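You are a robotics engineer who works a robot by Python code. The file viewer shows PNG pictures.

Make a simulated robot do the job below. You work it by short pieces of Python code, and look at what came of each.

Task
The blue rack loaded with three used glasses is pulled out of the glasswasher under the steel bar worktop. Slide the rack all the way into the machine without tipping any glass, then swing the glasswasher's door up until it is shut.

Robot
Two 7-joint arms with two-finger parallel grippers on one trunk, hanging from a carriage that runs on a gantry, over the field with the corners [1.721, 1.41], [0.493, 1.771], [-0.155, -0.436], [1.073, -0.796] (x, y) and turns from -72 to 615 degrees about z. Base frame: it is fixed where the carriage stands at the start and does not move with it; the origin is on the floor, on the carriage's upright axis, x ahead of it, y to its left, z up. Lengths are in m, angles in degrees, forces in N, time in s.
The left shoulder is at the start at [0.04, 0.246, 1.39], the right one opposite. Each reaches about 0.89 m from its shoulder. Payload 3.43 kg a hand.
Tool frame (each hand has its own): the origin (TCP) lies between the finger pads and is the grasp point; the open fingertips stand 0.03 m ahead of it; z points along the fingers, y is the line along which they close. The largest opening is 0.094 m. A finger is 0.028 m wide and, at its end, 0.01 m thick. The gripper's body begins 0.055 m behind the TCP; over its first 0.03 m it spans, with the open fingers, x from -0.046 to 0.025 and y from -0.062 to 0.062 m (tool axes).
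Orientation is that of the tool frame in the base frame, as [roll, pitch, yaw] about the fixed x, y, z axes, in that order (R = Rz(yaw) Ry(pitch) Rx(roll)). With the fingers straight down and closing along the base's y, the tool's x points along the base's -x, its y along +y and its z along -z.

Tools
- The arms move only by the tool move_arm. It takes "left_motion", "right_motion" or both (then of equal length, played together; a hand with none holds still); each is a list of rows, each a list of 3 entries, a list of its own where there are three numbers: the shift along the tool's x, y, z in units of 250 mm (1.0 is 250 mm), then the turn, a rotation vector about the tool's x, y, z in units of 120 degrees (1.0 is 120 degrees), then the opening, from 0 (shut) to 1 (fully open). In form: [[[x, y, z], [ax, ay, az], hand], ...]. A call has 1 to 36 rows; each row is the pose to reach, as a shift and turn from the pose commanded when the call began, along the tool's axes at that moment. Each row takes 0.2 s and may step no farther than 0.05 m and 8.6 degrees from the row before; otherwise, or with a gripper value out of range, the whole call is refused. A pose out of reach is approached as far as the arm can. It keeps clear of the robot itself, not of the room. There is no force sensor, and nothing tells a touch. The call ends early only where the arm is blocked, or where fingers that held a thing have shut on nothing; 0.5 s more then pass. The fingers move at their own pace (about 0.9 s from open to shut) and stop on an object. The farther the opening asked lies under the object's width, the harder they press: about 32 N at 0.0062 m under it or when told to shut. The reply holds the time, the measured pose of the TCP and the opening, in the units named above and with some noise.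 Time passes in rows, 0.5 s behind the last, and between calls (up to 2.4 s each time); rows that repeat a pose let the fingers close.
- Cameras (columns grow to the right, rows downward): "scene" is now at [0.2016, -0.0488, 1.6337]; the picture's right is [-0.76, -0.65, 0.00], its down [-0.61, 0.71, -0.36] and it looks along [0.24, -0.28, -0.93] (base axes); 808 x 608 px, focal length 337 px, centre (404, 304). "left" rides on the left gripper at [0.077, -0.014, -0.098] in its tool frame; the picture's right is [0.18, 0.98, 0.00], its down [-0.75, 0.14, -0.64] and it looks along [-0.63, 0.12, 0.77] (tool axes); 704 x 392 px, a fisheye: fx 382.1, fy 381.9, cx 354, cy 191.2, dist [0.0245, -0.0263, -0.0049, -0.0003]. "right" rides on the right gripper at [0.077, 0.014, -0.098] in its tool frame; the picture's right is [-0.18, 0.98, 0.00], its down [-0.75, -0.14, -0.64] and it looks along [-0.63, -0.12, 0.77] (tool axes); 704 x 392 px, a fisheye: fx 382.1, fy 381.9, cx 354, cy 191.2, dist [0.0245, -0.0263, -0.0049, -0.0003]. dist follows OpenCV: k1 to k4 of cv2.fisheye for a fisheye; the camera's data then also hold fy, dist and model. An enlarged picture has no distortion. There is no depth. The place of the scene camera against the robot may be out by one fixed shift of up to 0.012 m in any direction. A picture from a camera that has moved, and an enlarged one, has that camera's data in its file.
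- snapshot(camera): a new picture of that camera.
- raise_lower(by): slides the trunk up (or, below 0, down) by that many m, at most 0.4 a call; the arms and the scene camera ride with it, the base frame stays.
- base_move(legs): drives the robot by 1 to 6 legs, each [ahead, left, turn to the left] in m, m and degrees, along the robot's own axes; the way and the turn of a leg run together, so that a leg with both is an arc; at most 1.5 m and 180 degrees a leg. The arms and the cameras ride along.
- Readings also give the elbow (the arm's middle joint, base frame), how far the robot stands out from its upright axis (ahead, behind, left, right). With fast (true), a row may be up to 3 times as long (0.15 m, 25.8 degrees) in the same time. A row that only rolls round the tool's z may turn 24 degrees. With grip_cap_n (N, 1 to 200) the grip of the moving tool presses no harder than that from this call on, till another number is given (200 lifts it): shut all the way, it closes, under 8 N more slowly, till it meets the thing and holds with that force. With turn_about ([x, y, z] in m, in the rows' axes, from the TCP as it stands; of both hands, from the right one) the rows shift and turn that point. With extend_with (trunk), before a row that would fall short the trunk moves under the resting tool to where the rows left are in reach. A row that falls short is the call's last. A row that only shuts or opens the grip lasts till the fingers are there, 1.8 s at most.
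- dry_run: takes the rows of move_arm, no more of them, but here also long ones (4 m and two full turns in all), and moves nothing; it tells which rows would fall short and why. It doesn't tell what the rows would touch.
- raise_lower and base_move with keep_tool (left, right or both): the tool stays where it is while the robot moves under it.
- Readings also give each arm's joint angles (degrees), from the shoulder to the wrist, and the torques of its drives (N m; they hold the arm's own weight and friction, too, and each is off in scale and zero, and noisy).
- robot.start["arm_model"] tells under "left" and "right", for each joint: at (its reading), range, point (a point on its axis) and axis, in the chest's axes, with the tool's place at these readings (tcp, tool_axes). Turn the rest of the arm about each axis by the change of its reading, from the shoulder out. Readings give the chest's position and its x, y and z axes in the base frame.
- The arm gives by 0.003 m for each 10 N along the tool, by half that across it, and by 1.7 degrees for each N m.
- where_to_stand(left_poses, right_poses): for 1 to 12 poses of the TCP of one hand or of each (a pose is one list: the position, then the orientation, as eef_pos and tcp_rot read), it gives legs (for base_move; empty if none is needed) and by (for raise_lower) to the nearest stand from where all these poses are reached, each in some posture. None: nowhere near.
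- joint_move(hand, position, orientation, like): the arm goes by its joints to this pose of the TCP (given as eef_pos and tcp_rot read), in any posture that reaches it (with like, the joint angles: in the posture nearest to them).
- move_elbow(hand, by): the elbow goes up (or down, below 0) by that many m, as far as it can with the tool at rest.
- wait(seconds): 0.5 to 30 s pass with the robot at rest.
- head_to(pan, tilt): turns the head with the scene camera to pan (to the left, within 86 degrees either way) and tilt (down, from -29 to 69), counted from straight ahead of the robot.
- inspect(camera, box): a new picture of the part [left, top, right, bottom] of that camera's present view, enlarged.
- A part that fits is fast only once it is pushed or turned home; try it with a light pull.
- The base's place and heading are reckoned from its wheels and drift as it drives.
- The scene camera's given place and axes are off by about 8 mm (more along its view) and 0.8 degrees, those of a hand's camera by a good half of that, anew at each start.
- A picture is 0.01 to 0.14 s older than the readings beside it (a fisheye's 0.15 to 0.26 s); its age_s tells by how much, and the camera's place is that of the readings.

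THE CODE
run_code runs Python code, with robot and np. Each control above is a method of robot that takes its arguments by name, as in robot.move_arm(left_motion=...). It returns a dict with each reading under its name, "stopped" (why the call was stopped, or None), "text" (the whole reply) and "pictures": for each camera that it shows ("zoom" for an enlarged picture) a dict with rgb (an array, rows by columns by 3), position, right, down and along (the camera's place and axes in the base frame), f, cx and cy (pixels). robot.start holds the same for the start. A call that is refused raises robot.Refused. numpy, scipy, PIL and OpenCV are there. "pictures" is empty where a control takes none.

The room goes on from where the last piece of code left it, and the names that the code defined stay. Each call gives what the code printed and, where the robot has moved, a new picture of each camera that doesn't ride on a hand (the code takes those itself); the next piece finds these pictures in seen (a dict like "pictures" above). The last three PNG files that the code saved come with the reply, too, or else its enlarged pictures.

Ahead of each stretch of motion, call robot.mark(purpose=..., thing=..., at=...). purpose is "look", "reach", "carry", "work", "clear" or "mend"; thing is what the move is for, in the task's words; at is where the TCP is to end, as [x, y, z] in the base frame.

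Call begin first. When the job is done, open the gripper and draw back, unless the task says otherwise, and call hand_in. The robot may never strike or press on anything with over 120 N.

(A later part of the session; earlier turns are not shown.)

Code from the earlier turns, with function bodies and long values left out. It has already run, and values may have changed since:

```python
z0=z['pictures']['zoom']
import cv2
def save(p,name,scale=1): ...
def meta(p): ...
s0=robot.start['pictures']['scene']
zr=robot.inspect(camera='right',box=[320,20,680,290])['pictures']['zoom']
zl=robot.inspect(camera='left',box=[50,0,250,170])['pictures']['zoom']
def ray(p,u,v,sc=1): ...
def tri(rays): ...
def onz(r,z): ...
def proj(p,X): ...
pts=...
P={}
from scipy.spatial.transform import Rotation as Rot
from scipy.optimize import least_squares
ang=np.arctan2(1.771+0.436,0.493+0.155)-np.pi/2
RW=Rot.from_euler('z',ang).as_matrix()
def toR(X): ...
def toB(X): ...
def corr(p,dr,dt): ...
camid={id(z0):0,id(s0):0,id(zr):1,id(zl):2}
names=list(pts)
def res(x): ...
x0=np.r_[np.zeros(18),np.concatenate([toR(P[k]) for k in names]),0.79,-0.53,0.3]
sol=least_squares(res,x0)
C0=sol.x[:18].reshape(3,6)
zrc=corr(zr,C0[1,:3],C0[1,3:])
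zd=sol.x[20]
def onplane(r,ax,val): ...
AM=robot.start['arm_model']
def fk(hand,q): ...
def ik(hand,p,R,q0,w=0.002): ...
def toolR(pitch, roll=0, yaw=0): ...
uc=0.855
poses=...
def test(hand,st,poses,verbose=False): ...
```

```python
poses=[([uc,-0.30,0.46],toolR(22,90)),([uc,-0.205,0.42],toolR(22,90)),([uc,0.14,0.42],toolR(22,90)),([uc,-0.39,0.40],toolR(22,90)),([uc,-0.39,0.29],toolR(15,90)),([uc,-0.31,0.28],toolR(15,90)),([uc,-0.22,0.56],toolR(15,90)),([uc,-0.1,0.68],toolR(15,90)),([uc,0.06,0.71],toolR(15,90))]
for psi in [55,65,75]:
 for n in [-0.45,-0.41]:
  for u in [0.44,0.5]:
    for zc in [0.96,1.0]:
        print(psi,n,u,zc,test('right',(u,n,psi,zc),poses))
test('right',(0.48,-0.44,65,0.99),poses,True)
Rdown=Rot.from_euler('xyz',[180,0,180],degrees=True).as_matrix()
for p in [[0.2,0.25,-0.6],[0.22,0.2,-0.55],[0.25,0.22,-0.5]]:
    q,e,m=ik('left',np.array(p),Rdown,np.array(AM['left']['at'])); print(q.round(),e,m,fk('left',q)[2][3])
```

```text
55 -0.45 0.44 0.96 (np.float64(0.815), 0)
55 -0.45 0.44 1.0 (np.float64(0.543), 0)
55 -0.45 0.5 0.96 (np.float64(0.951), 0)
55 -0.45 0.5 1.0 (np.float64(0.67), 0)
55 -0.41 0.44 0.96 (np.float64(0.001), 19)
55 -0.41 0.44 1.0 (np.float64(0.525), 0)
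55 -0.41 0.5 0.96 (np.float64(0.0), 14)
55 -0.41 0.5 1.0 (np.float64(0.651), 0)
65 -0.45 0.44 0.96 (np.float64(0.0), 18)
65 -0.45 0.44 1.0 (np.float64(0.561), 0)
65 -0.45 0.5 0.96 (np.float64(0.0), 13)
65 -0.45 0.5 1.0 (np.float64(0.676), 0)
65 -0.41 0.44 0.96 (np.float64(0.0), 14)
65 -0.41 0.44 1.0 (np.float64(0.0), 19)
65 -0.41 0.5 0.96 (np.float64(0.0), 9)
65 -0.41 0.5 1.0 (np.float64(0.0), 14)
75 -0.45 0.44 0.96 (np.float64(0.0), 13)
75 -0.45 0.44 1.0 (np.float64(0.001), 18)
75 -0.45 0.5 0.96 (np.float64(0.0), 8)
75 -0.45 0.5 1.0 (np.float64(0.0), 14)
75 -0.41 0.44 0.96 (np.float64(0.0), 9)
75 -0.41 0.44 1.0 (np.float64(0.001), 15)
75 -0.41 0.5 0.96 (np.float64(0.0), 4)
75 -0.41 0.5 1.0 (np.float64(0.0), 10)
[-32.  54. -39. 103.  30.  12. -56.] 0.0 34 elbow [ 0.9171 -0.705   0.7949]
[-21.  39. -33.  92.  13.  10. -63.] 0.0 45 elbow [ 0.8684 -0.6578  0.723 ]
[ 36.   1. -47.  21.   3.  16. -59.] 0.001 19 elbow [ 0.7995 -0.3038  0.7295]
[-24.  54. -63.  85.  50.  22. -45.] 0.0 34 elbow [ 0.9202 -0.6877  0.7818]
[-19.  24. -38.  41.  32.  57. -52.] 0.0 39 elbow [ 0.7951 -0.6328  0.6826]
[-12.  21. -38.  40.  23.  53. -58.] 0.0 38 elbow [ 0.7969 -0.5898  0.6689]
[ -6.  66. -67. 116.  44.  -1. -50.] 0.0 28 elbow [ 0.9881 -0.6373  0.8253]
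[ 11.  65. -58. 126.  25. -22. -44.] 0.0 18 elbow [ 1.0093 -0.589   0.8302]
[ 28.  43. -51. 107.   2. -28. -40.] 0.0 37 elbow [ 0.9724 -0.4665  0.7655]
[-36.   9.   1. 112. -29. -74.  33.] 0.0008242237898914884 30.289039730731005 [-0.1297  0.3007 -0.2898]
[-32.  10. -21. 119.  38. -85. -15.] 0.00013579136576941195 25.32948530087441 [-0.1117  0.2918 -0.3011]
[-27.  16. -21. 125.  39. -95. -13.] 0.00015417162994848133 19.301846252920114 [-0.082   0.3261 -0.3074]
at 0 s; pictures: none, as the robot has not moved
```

```python
def show(r,keys=('stopped','clock','right_eef_pos','right_tcp_rot','right_grip_width','right_joint angles','right_joint torques','left_eef_pos','robot x, y, heading','chest position','trunk travel left (down, up)')):
    for k in keys: print(k,r.get(k))
    print('R room',toR(r['right_eef_pos']),'L room',toR(r['left_eef_pos']),'chest room',toR(r['chest position']),'elbow room',toR(r['right_elbow']))
psi=70; dth=np.radians(psi)+ang
tgt=toB([0.44,-0.42,0])[:2]
V=np.array([[np.sin(dth),-(1-np.cos(dth))],[1-np.cos(dth),np.sin(dth)]])/dth
a,l=np.linalg.solve(V,tgt); print(tgt,a,l,np.degrees(dth))
robot.mark(purpose='reach',thing='blue rack',at=toB([uc,-0.205,0.42]).round(3).tolist())
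r=robot.base_move(legs=[[float(a),float(l),float(np.degrees(dth))]])
show(r);print(r['text'])
```

```text
[ 0.3039 -0.5269] 0.03468618735193714 -0.6301148446765846 53.63716836175991
stopped None
clock 3.8
right_eef_pos [0.9094, -0.4914, 0.8295]
right_tcp_rot [-180.0, 0.1, -125.8]
right_grip_width 0.0941
right_joint angles [2.0, 1.3, 34.5, 87.2, -2.7, -89.6, -31.8]
right_joint torques [9.68, 6.38, -0.86, 9.0, 0.12, 0.15, -0.16]
left_eef_pos [0.5684, -0.1406, 1.01]
robot x, y, heading [0.3068, -0.5261, 54.0]
chest position [0.3061, -0.5223, 1.3902]
trunk travel left (down, up) [-0.543, 0.238]
R room [ 1.011  -0.2153  0.8295] L room [0.585  0.0252 1.01  ] chest room [ 0.4408 -0.4149  1.3902] elbow room [ 0.7215 -0.4319  1.0506]
clock: 3.8
left_eef_pos: [0.5684, -0.1406, 1.01]
left_tcp_rot: [179.9, 0.0, -125.7]
left_grip_width: 0.094
left_joint angles: [17.9, -8.1, -30.0, 94.6, 5.3, -114.2, 26.1]
left_joint torques: [12.67, -7.54, -0.38, 7.72, -0.03, 0.04, 0.03]
left_elbow: [0.2557, -0.2783, 1.0817]
right_eef_pos: [0.9094, -0.4914, 0.8295]
right_tcp_rot: [-180.0, 0.1, -125.8]
right_grip_width: 0.0941
right_joint angles: [2.0, 1.3, 34.5, 87.2, -2.7, -89.6, -31.8]
right_joint torques: [9.68, 6.38, -0.86, 9.0, 0.12, 0.15, -0.16]
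right_elbow: [0.5706, -0.6177, 1.0506]
trunk travel left (down, up): [-0.543, 0.238]
robot x, y, heading: [0.3068, -0.5261, 54.0]
stands out: [0.515, 0.094, 0.311, 0.535]
chest position: [0.3061, -0.5223, 1.3902]
chest axes: [[0.5832, 0.8123, 0.0001], [-0.8123, 0.5832, -0.0001], [-0.0002, 0.0, 1.0]]
head pan, tilt: [-49.5, 68.8]
cut short: leg 1
at 4 s; pictures: scene
```

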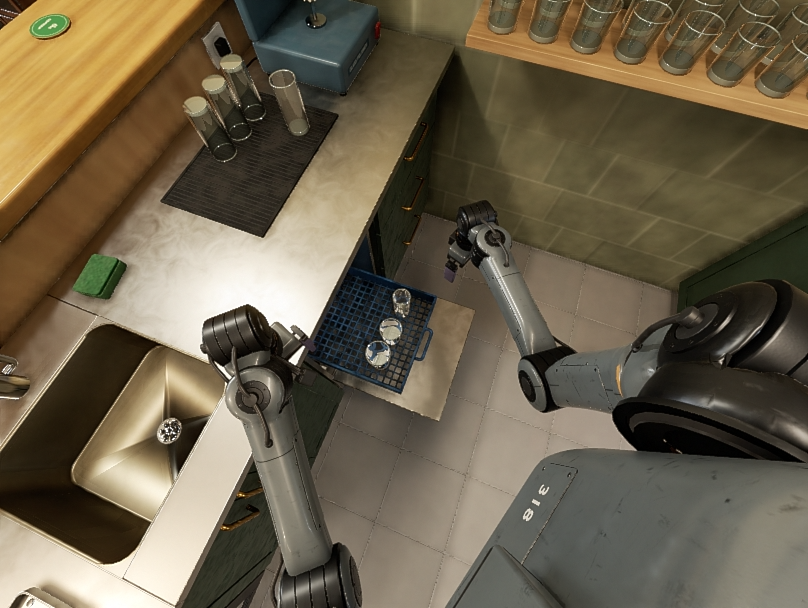

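```python
s1=seen['scene']
z1=robot.inspect(camera='scene',box=[290,230,490,430])['pictures']['zoom']
r1=robot.snapshot(camera='right')['pictures']['right']
save(z1,'z1.png',2);save(r1,'r1.png',2)
print(meta(z1),toR(z1['position']))
```

```text
{'position': array([ 0.4627, -0.3871,  1.6337]), 'right': array([ 0.0839, -0.9965,  0.    ]), 'down': array([-0.9287, -0.0782, -0.3625]), 'along': array([ 0.3612,  0.0304, -0.932 ]), 'f': 1025.6, 'cx': 446.6, 'cy': 225.0, 'age_s': 0.023} [ 0.553  -0.2411  1.6337]
at 4 s; pictures: z1.png, r1.png
```

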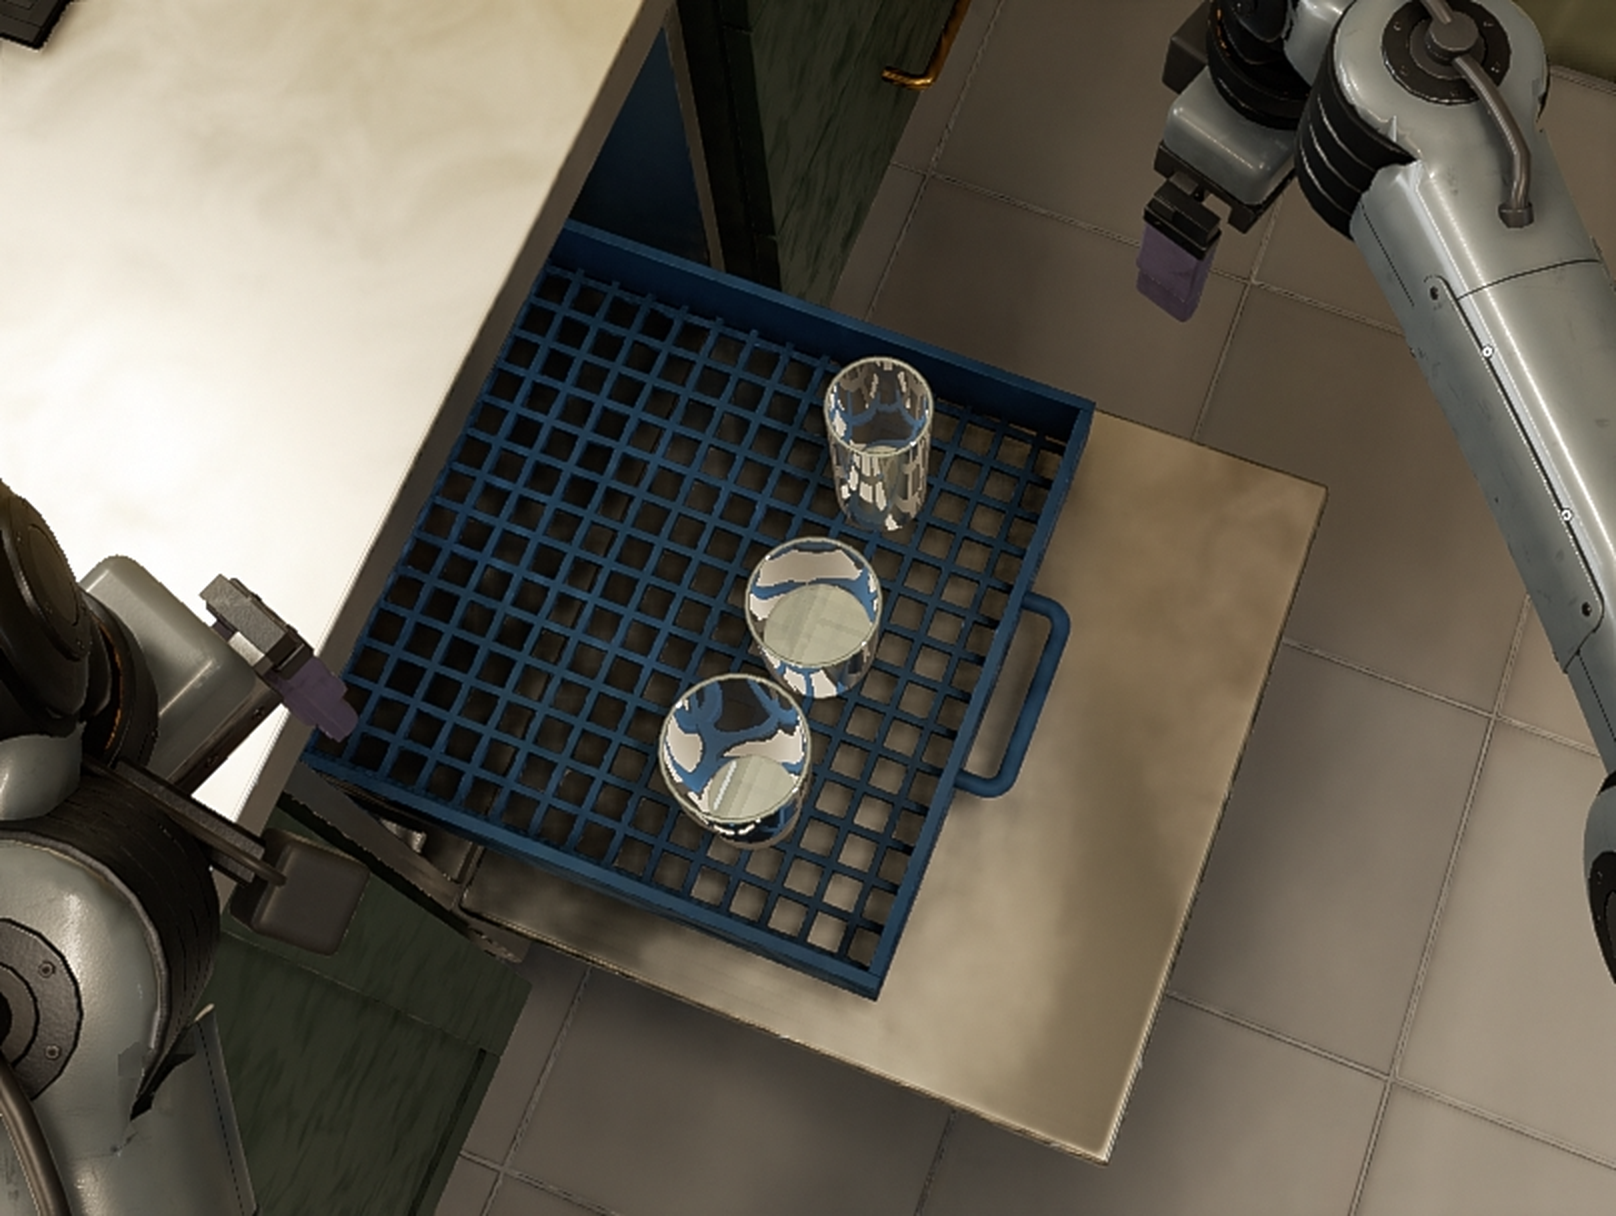

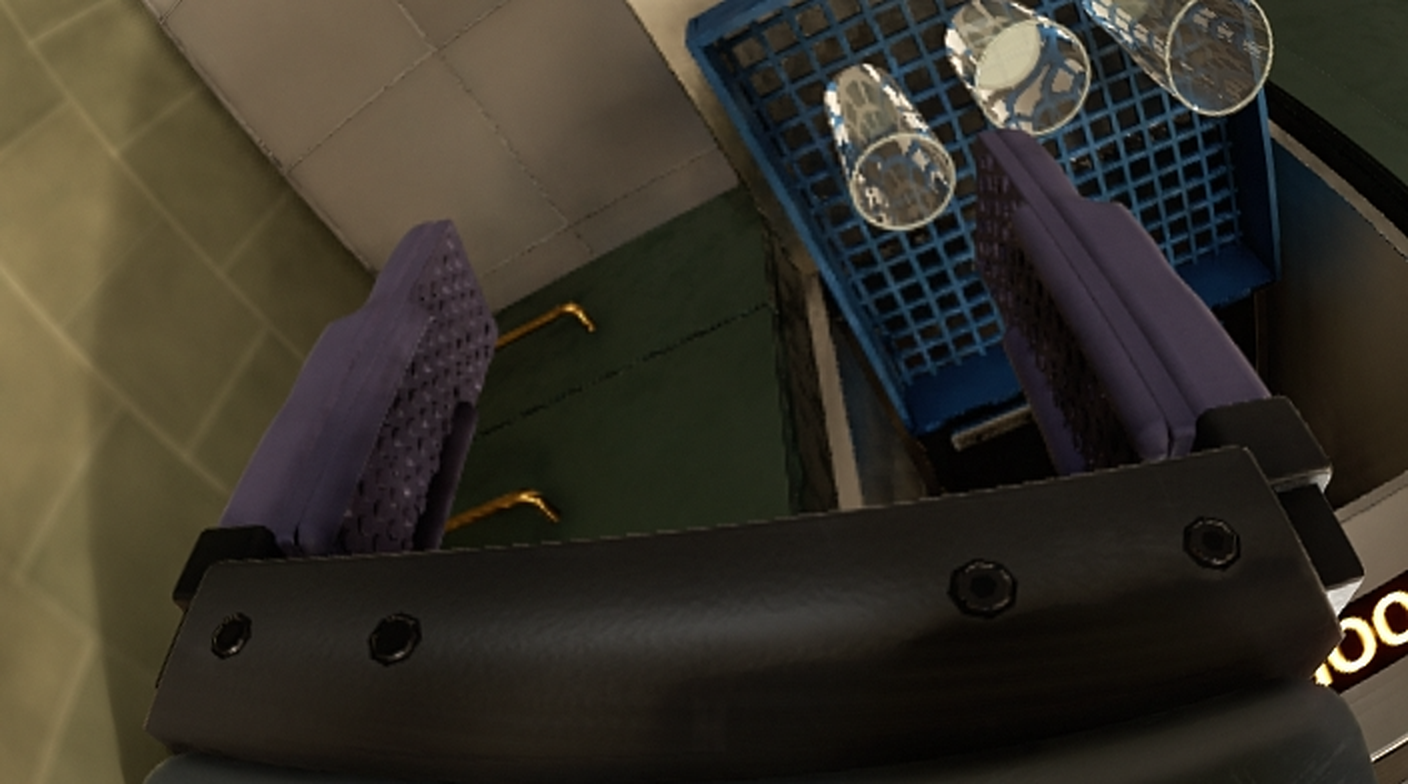

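```python
cs=lambda p: corr(p,C0[0,:3],C0[0,3:])
cr=lambda p: corr(p,C0[1,:3],C0[1,3:])
for k,u,v,z in [('door_near',1108,1160,0.334),('door_far',1326,487,0.334),('hinge',462,903,0.334),('h_near',1001,785,0.417),('h_far',1063,612,0.417),('rack near',882,980,0.431),('rack far',1094,402,0.431),('rack back near',303,757,0.431),('tile',1391,1077,0),('tile',1493,717,0),('tile',1251,282,0),('tile',928,172,0),('tile',502,1170,0)]:
    print(k,toR(onz(ray(cs(z1),u,v,2),z)))
for k,a,b in [('g1',(480,372),(878,405)),('g2',(611,587),(813,601)),('g3',(695,701),(735,748))]:
    X,e=tri([ray(cs(z0),*a,2),ray(cs(z1),*b,2)]);print(k,toR(X),e)
print('rack far top r',toR(onz(ray(cr(r1),686,48,2),0.431)))
from scipy.spatial.transform import Slerp
def cur(r,hand):
    return toR(r[hand+'_eef_pos']), RW.T@Rot.from_euler('xyz',r[hand+'_tcp_rot'],degrees=True).as_matrix()
def rows(start,path):
    p0,R0=start
    return [[(R0.T@(np.array(p)-p0)/0.25).tolist(),(Rot.from_matrix(R0.T@R).as_rotvec(degrees=True)/120).tolist(),float(g)] for p,R,g in path]
def ease(N):
    t=np.arange(1,N+1)/N; return 0.4*t+0.6*(3*t**2-2*t**3)
def line(a,b,N,g0,g1,ts=None):
    sl=Slerp([0,1],Rot.from_matrix([a[1],b[1]])); ts=ease(N) if ts is None else ts
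    return [(np.array(a[0])*(1-t)+np.array(b[0])*t,sl(min(t,1)).as_matrix(),g0+(g1-g0)*min(t,1)) for t in ts]
Rc=RW.T@np.array(r['chest axes']).T; c=toR(r['chest position'])
DZ=0.40
Lg=(c+Rc@np.array([0.21,0.22,-0.54]),cur(r,'left')[1])
Rg=(np.array([uc,-0.30,0.49+DZ]),toolR(22,90))
print(Lg[0],Rot.from_matrix(cur(r,'right')[1].T@Rg[1]).magnitude()*57.3)
N=17
pl=line(cur(r,'left'),Lg,N,1,1); pr=line(cur(r,'right'),Rg,N,1,0.5)
d=robot.dry_run(left_motion=rows(cur(r,'left'),pl),right_motion=rows(cur(r,'right'),pr))
print(d['text'])
```

```text
door_near [ 0.6262 -0.3381  0.334 ]
door_far [ 1.0847 -0.3364  0.334 ]
hinge [0.6255 0.0895 0.334 ]
h_near [ 0.7993 -0.2032  0.417 ]
h_far [ 0.914  -0.2023  0.417 ]
rack near [ 0.6663 -0.1784  0.431 ]
rack far [ 1.0473 -0.1753  0.431 ]
rack back near [0.6636 0.1904 0.431 ]
tile [ 0.7806 -0.5461  0.    ]
tile [ 1.0803 -0.5454  0.    ]
tile [ 1.3829 -0.2448  0.    ]
tile [1.384  0.0593 0.    ]
tile [0.4761 0.0603 0.    ]
g1 [ 0.974  -0.0562  0.4966] [0.0027, 0.0027]
g2 [ 0.8613 -0.0566  0.4398] [0.0028, 0.0028]
g3 [ 0.7493 -0.0573  0.5058] [0.003, 0.003]
rack far top r [ 1.0557 -0.1718  0.431 ]
[ 0.3028 -0.1439  0.8502] 122.73691582903794
every row is in reach
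at 4 s; pictures: scene
```

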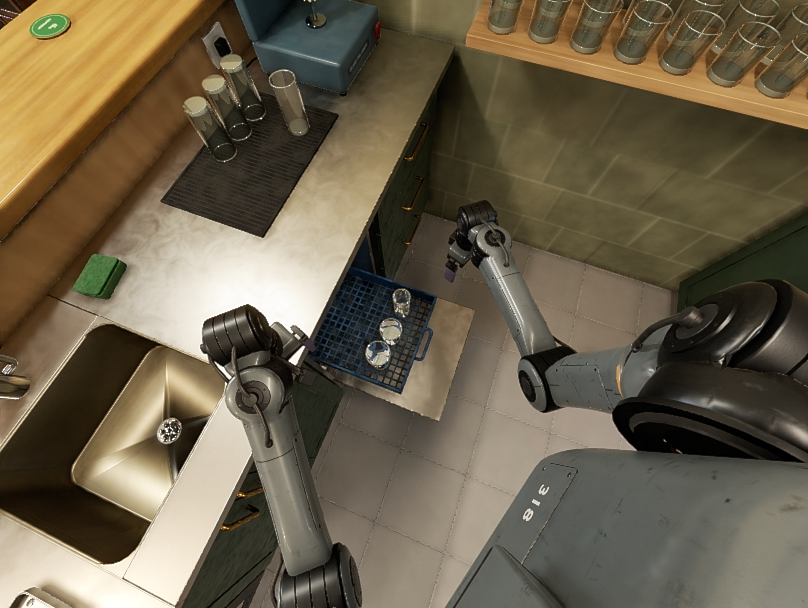

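```python
N=19
pl=line(cur(r,'left'),Lg,N,1,1); pr=line(cur(r,'right'),Rg,N,1,0.45)
robot.mark(purpose='reach',thing='blue rack',at=toB(Rg[0]-[0,0,DZ]).round(3).tolist())
r=robot.move_arm(left_motion=rows(cur(r,'left'),pl),right_motion=rows(cur(r,'right'),pr))
show(r);print(r['stands out'],r['left_joint angles'],toR(r['left_elbow']),list(r['pictures']))
l2=robot.snapshot(camera='left')['pictures']['left'];save(l2,'l2.png')
r2=robot.snapshot(camera='right')['pictures']['right'];save(r2,'r2.png',1.5)
```

```text
stopped None
clock 8.1
right_eef_pos [0.7381, -0.5298, 0.8892]
right_tcp_rot [-112.2, 0.3, -16.3]
right_grip_width 0.0436
right_joint angles [-45.9, 3.4, 33.3, 105.4, -47.6, 12.4, -88.9]
right_joint torques [-4.25, 4.36, 2.61, 6.88, 0.05, 1.1, -0.16]
left_eef_pos [0.2488, -0.224, 0.8495]
robot x, y, heading [0.307, -0.5262, 54.0]
chest position [0.3062, -0.5224, 1.3904]
trunk travel left (down, up) [-0.543, 0.238]
R room [ 0.8575 -0.3004  0.8892] L room [ 0.3018 -0.1448  0.8495] chest room [ 0.441  -0.415   1.3904] elbow room [ 0.6502 -0.6839  1.1354]
[0.288, 0.265, 0.334, 0.489] [-37.6, 5.9, -8.5, 122.8, 5.6, -84.8, 4.7] [ 0.1328 -0.4545  1.1009] []
at 8 s; pictures: scene, l2.png, r2.png
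```

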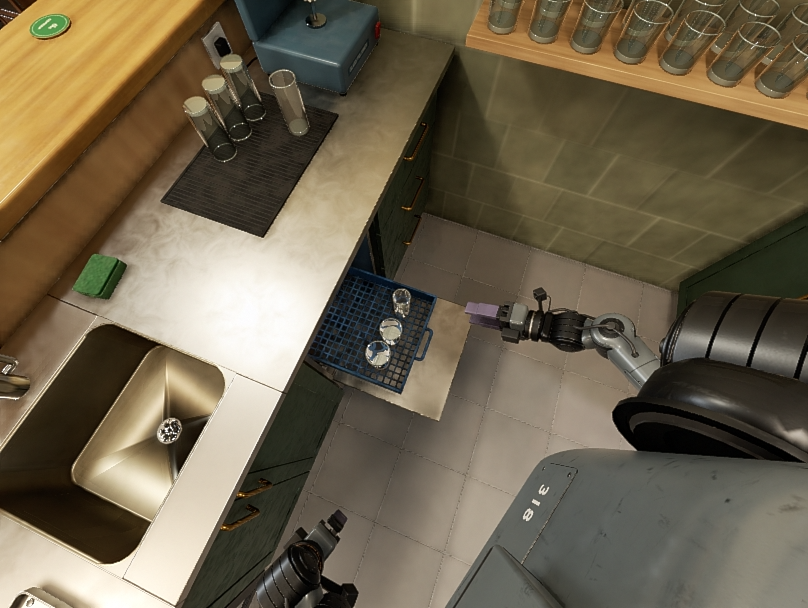

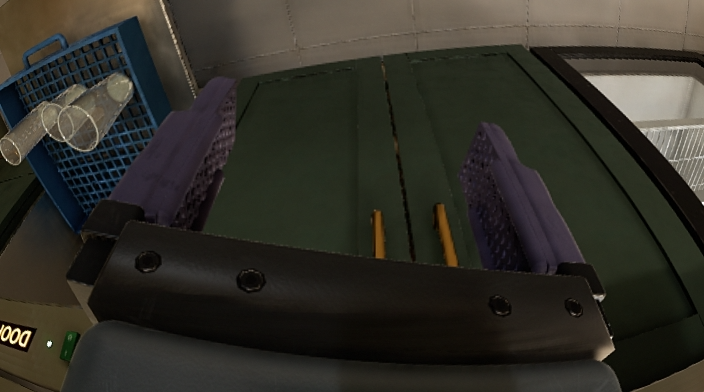

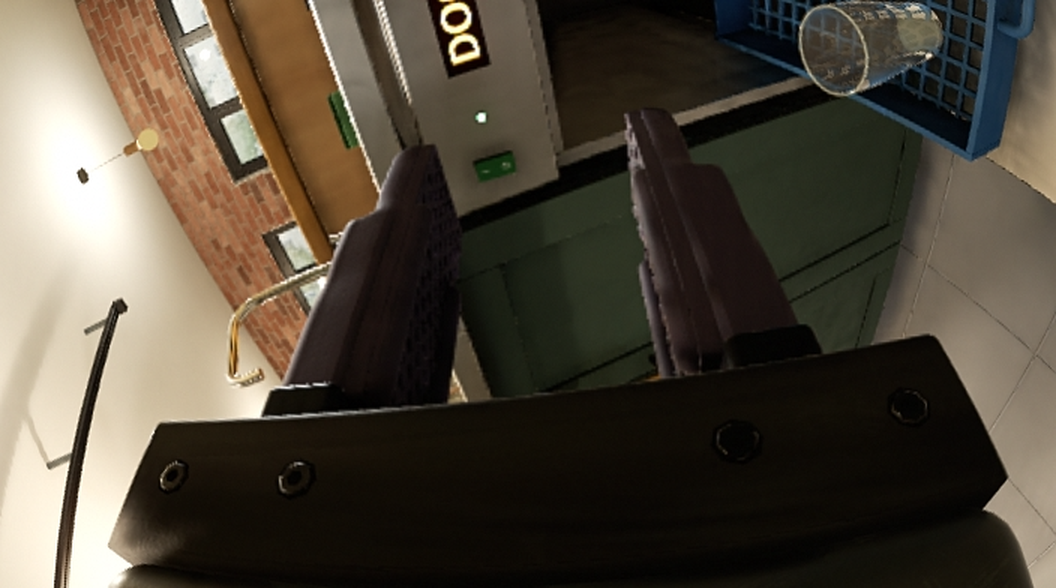

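```python
r=robot.raise_lower(by=-DZ)
show(r)
l3=robot.snapshot(camera='left')['pictures']['left'];save(l3,'l3.png',2)
r3=robot.snapshot(camera='right')['pictures']['right'];save(r3,'r3.png',2)
```

```text
stopped None
clock 13.4
right_eef_pos [0.7378, -0.5307, 0.4895]
right_tcp_rot [-112.0, -0.2, -16.4]
right_grip_width 0.0436
right_joint angles [-45.9, 3.2, 33.4, 105.6, -47.6, 12.5, -89.2]
right_joint torques [-4.94, 4.01, 2.83, 7.21, 0.07, 1.04, -0.15]
left_eef_pos [0.2501, -0.2226, 0.452]
robot x, y, heading [0.307, -0.5262, 54.0]
chest position [0.306, -0.5224, 0.9882]
trunk travel left (down, up) [-0.143, 0.638]
R room [ 0.8574 -0.3014  0.4895] L room [ 0.3027 -0.1431  0.452 ] chest room [ 0.4408 -0.415   0.9882] elbow room [ 0.6443 -0.6795  0.7381]
at 13 s; pictures: scene, l3.png, r3.png
```

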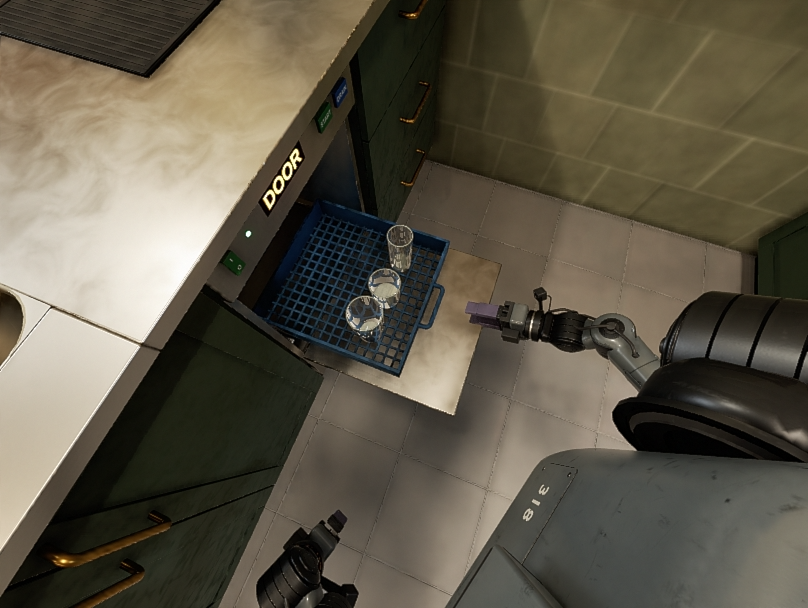

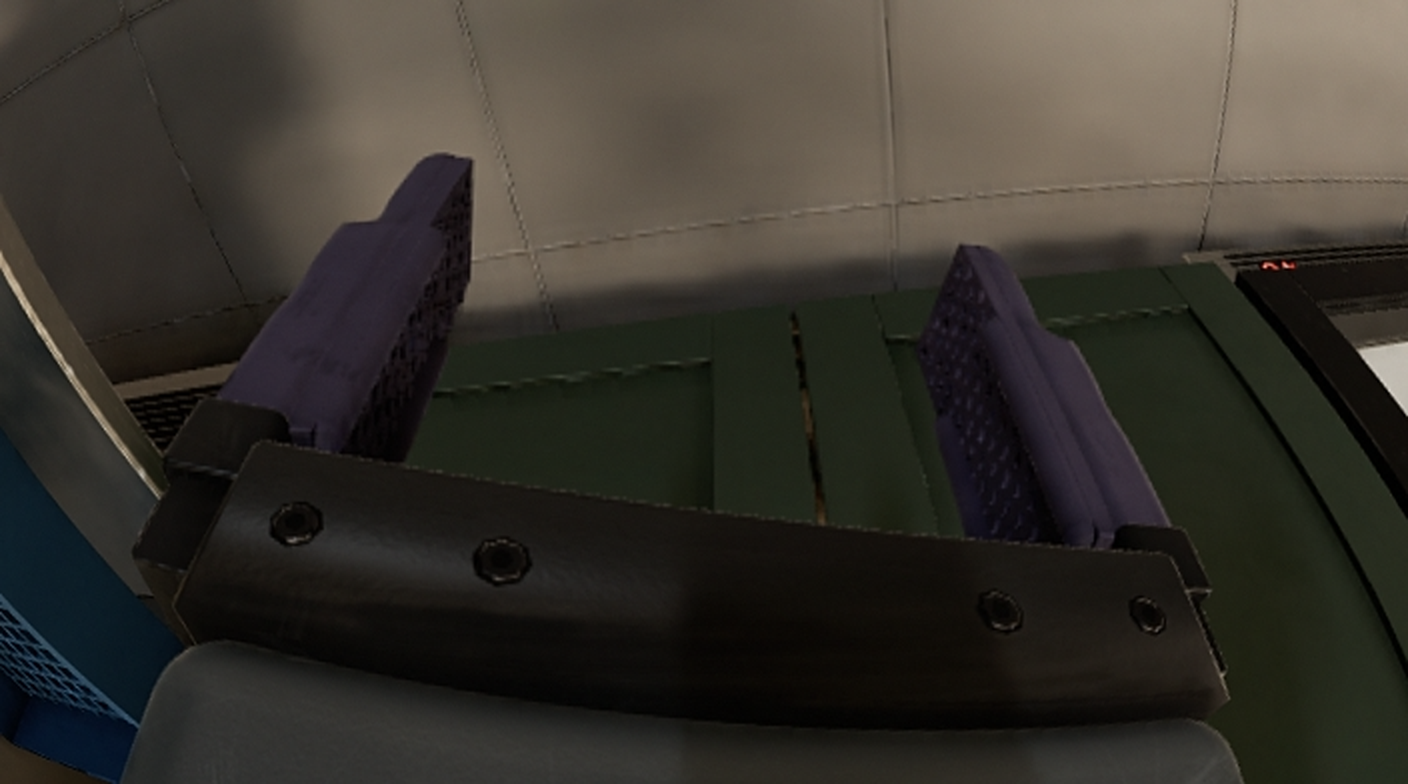

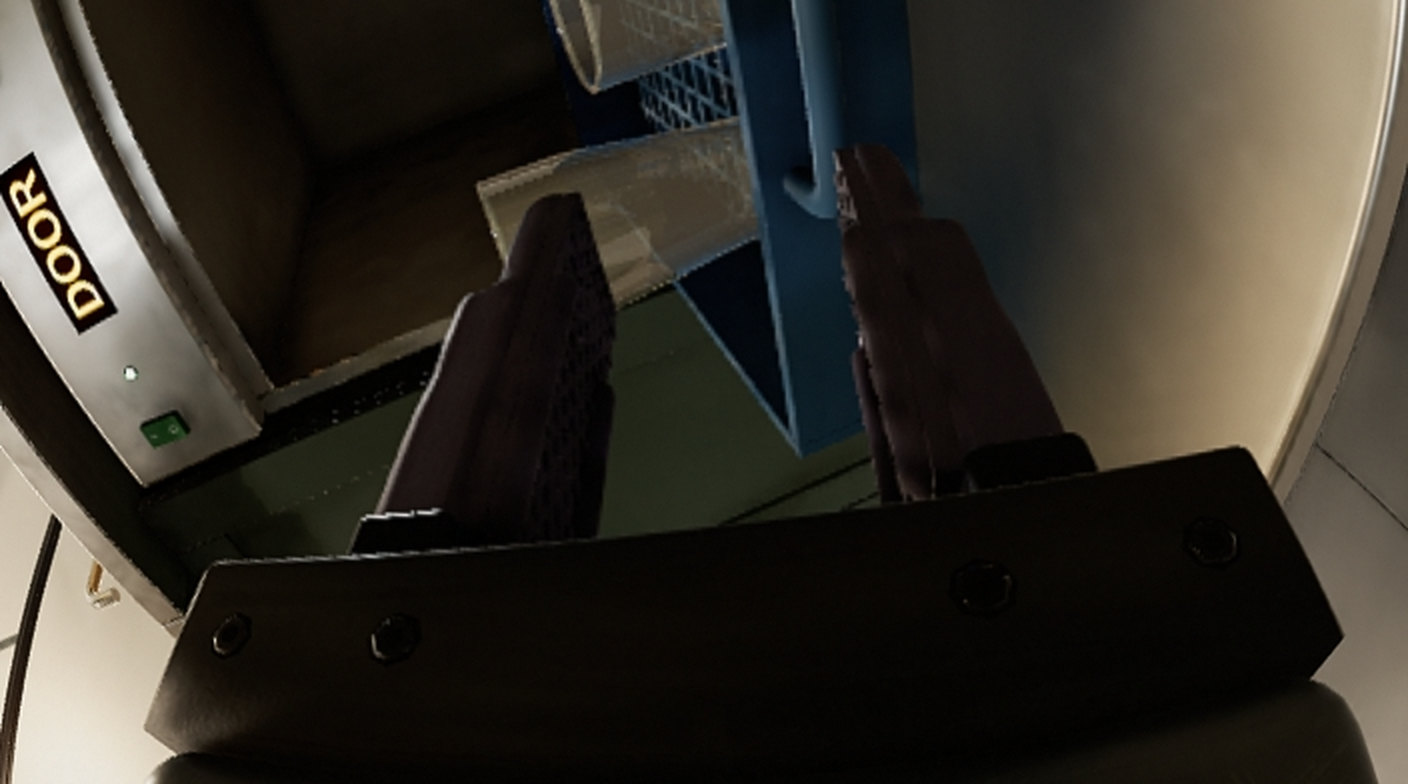

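```python
s3=seen['scene']
z3=robot.inspect(camera='scene',box=[330,220,530,425])['pictures']['zoom']
z3b=robot.inspect(camera='scene',box=[190,60,400,380])['pictures']['zoom']
zr3=robot.inspect(camera='right',box=[300,0,500,240])['pictures']['zoom']
def gam(p,g=0.6): return (255*(p['rgb']/255.)**g).astype(np.uint8)
save(z3,'z3.png',2);save(gam(z3b),'z3b.png',2);save(gam(zr3),'zr3.png',2)
```

```text
at 13 s; pictures: z3.png, z3b.png, zr3.png
```

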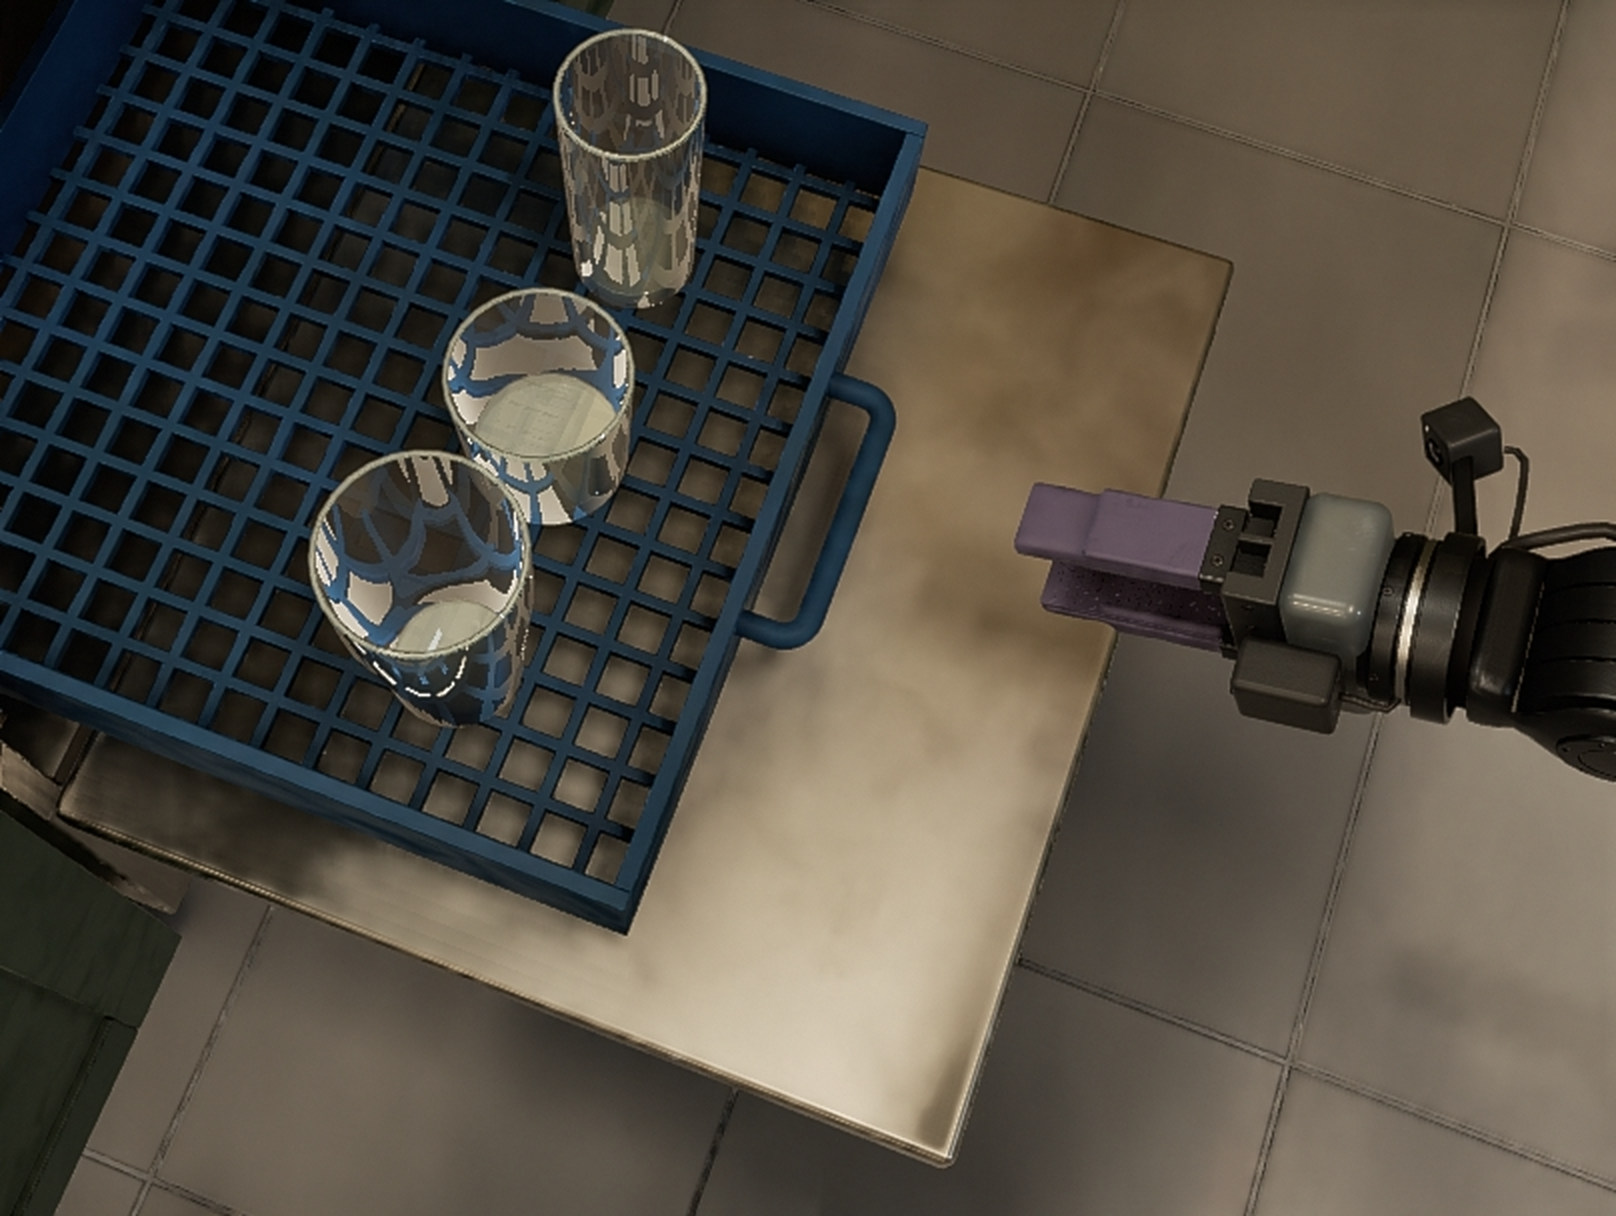

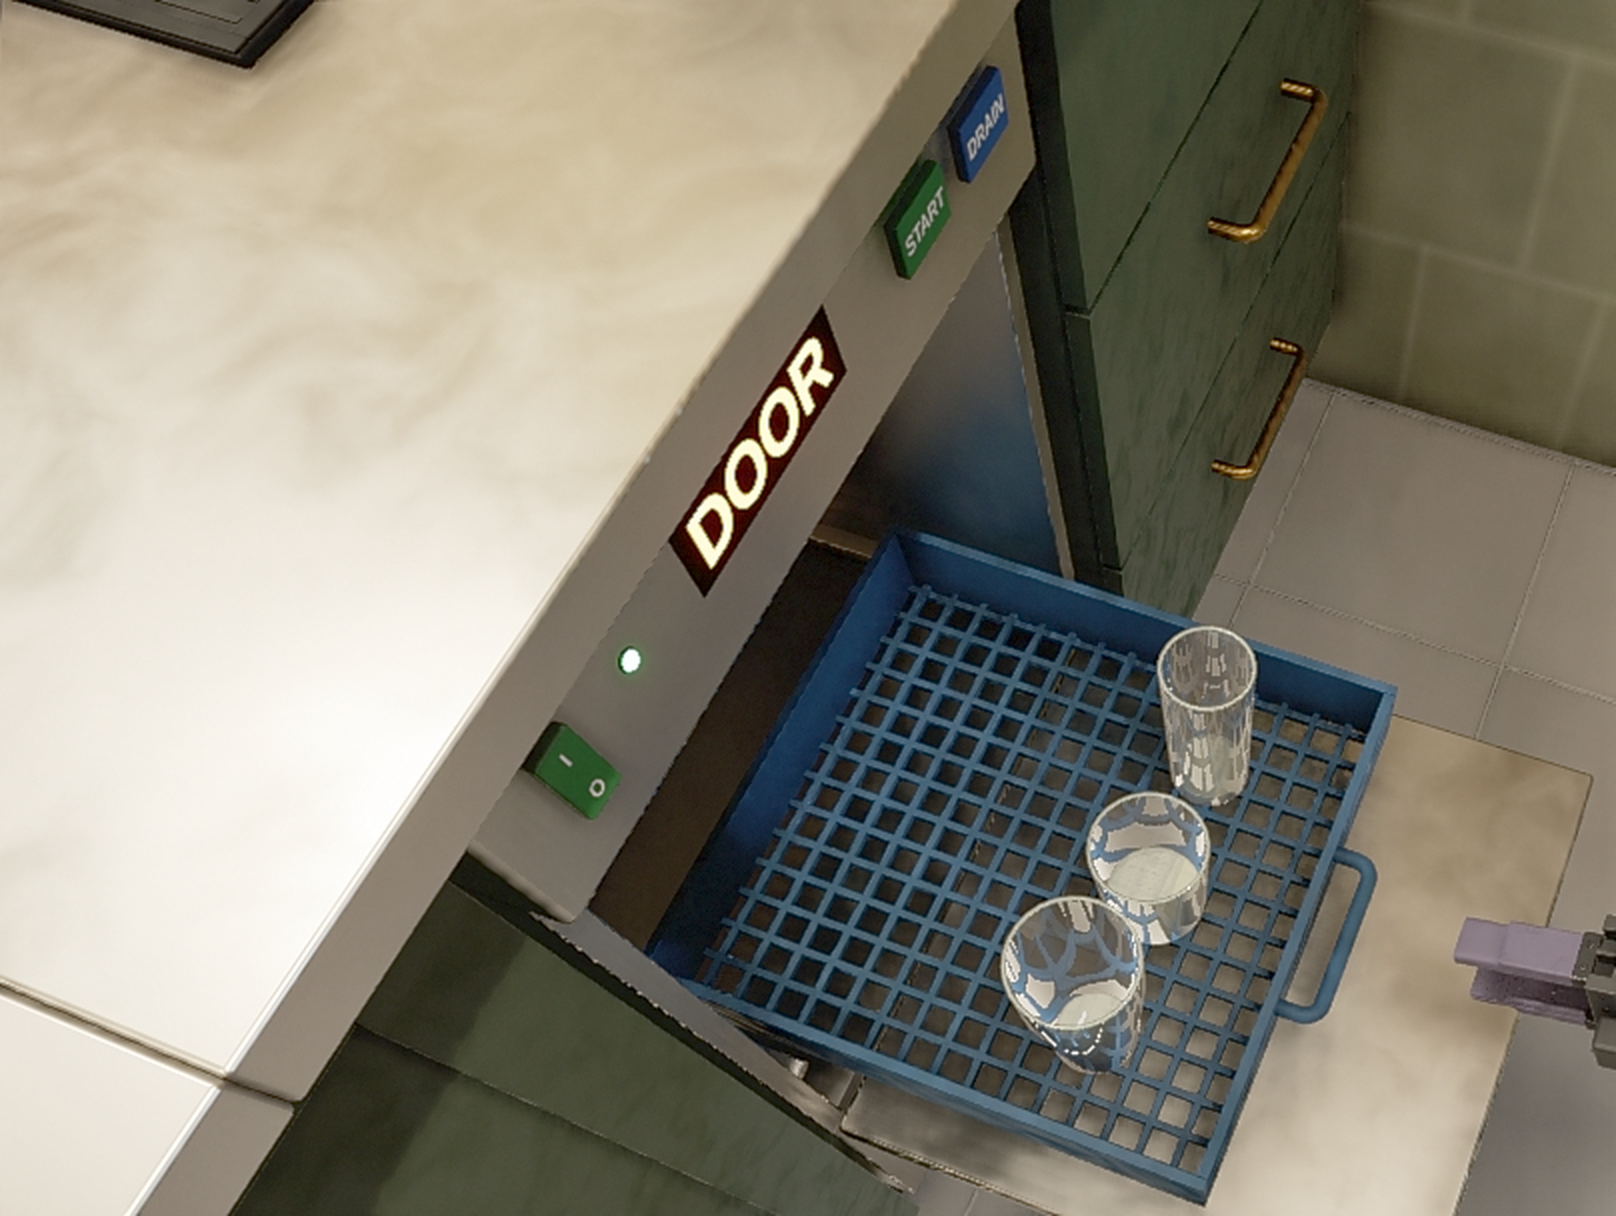

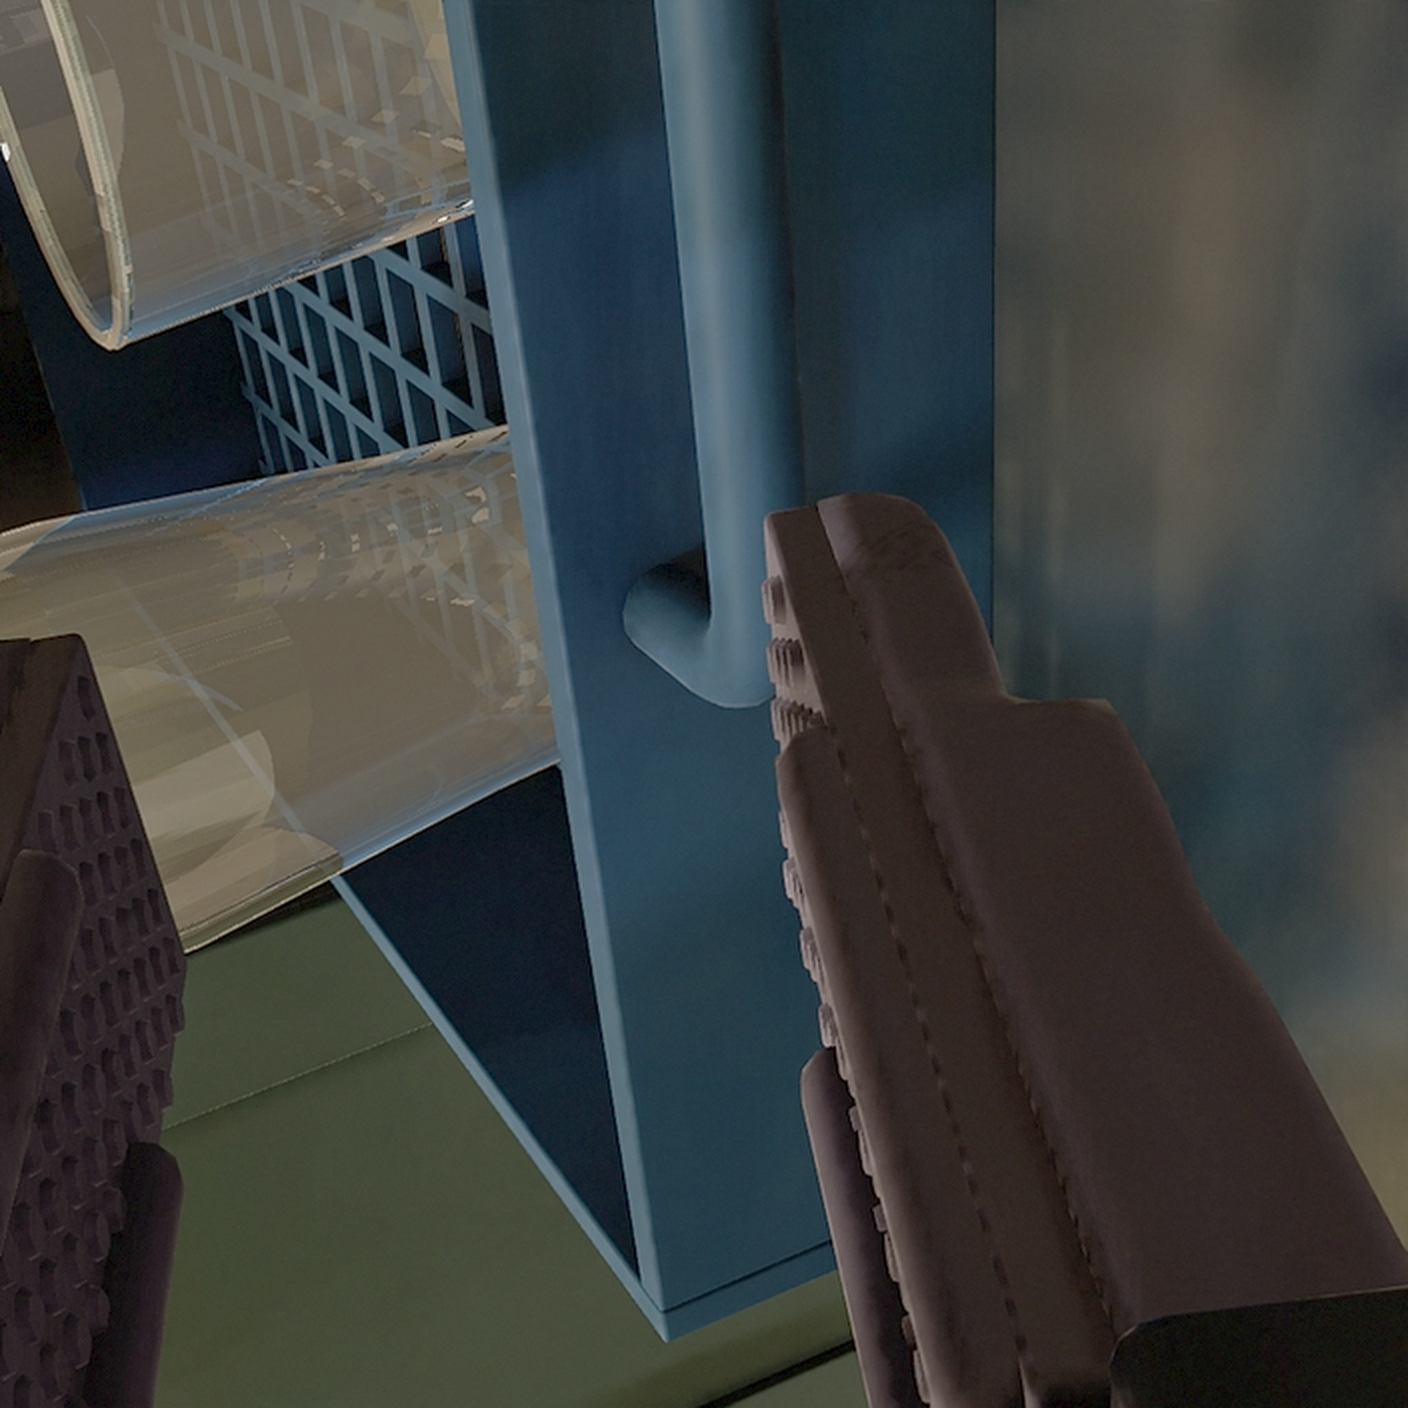

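```python
p3,R3=cur(r,'right'); w=r['right_grip_width']/2
print('upper tip outer mid',proj(cs(z3),toB(p3+R3@[0,-w-0.01,0.03]))*2, 'inner near corner',proj(cs(z3),toB(p3+R3@[-0.014,-w,0.03]))*2,'lower',proj(cs(z3),toB(p3+R3@[-0.014,w,0.03]))*2)
for f in (lambda p:p,cr):
    print([ (proj(f(zr3),toB(p3+R3@[x,y,0.03]))*2).round() for x,y in [(0.011,w),(0.011,-w),(-0.011,-w)]])
obs={'rack_near_top':[(z3,629,903),(z1,882,980),(zr3,668,1341),(r3,803,457)],
'h_near':[(z3,797,633),(z1,1001,785),(zr3,752,655)],
'h_root':[(z3,737,622),(zr3,663,607)],
'h_far':[(z3,880,405),(z1,1060,612)],
'door_near':[(z3,952,1160),(z1,1110,1160)],
'door_far':[(z3,1232,263),(z1,1326,487)],
'hinge':[(z3,61,812),(z1,462,903)],
'lamp':[(z3b,630,660),(r3,130,373)],
'panel_bl':[(z3b,572,921),(r3,260,432)],
'disp_bl':[(z3b,705,597),(r3,117,311)],
'disp_br':[(z3b,846,373),(r3,32,152)],
'rack_far_top':[(z3,927,125),(z1,1094,402)]}
fix=lambda p: cr(p) if (p is zr3 or p is r3) else cs(p)
for k,v in obs.items():
    X,e=tri([ray(fix(p),a,b,2) for p,a,b in v]);print(k,toR(X),e)
for k in ['door_near','door_far','hinge']:
    p,a,b=obs[k][0];print(k,toR(onz(ray(cs(p),a,b,2),0.334)))
print('tiles',[toR(onz(ray(cs(z3),a,b,2),0)) for a,b in [(1289,1063),(1507,224),(1090,92),(152,1182)]])
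```

```text
upper tip outer mid [1005.0677  485.5555] inner near corner [999.6865 528.3893] lower [1022.4955  575.047 ]
[array([705., 658.]), array([104., 762.]), array([ 184., 1004.])]
[array([722., 610.]), array([106., 715.]), array([187., 965.])]
rack_near_top [ 0.6709 -0.1725  0.4253] [0.0061, 0.0068, 0.0061, 0.0068]
h_near [ 0.8056 -0.1994  0.41  ] [0.0038, 0.006, 0.0098]
h_root [ 0.804  -0.1715  0.4094] [0.0071, 0.0071]
h_far [ 0.9141 -0.2006  0.4145] [0.0001, 0.0001]
door_near [ 0.6268 -0.3387  0.3379] [0.0005, 0.0005]
door_far [ 1.0794 -0.3358  0.3467] [0.0003, 0.0003]
hinge [0.6273 0.0952 0.3111] [0.0004, 0.0004]
lamp [0.7282 0.0823 0.8055] [0.0069, 0.0069]
panel_bl [0.6344 0.0871 0.7445] [0.0074, 0.0074]
disp_bl [0.7742 0.0824 0.7859] [0.0069, 0.0069]
disp_br [0.9029 0.0809 0.7847] [0.0061, 0.0061]
rack_far_top [ 1.046  -0.1761  0.4343] [0.0006, 0.0006]
door_near [ 0.6275 -0.3388  0.334 ]
door_far [ 1.087  -0.3375  0.334 ]
hinge [0.6257 0.0868 0.334 ]
tiles [array([ 0.7813, -0.5464,  0.    ]), array([ 1.384 , -0.5447, -0.    ]), array([ 1.3832, -0.2437,  0.    ]), array([0.4777, 0.0573, 0.    ])]
at 13 s; pictures: none, as the robot has not moved
```

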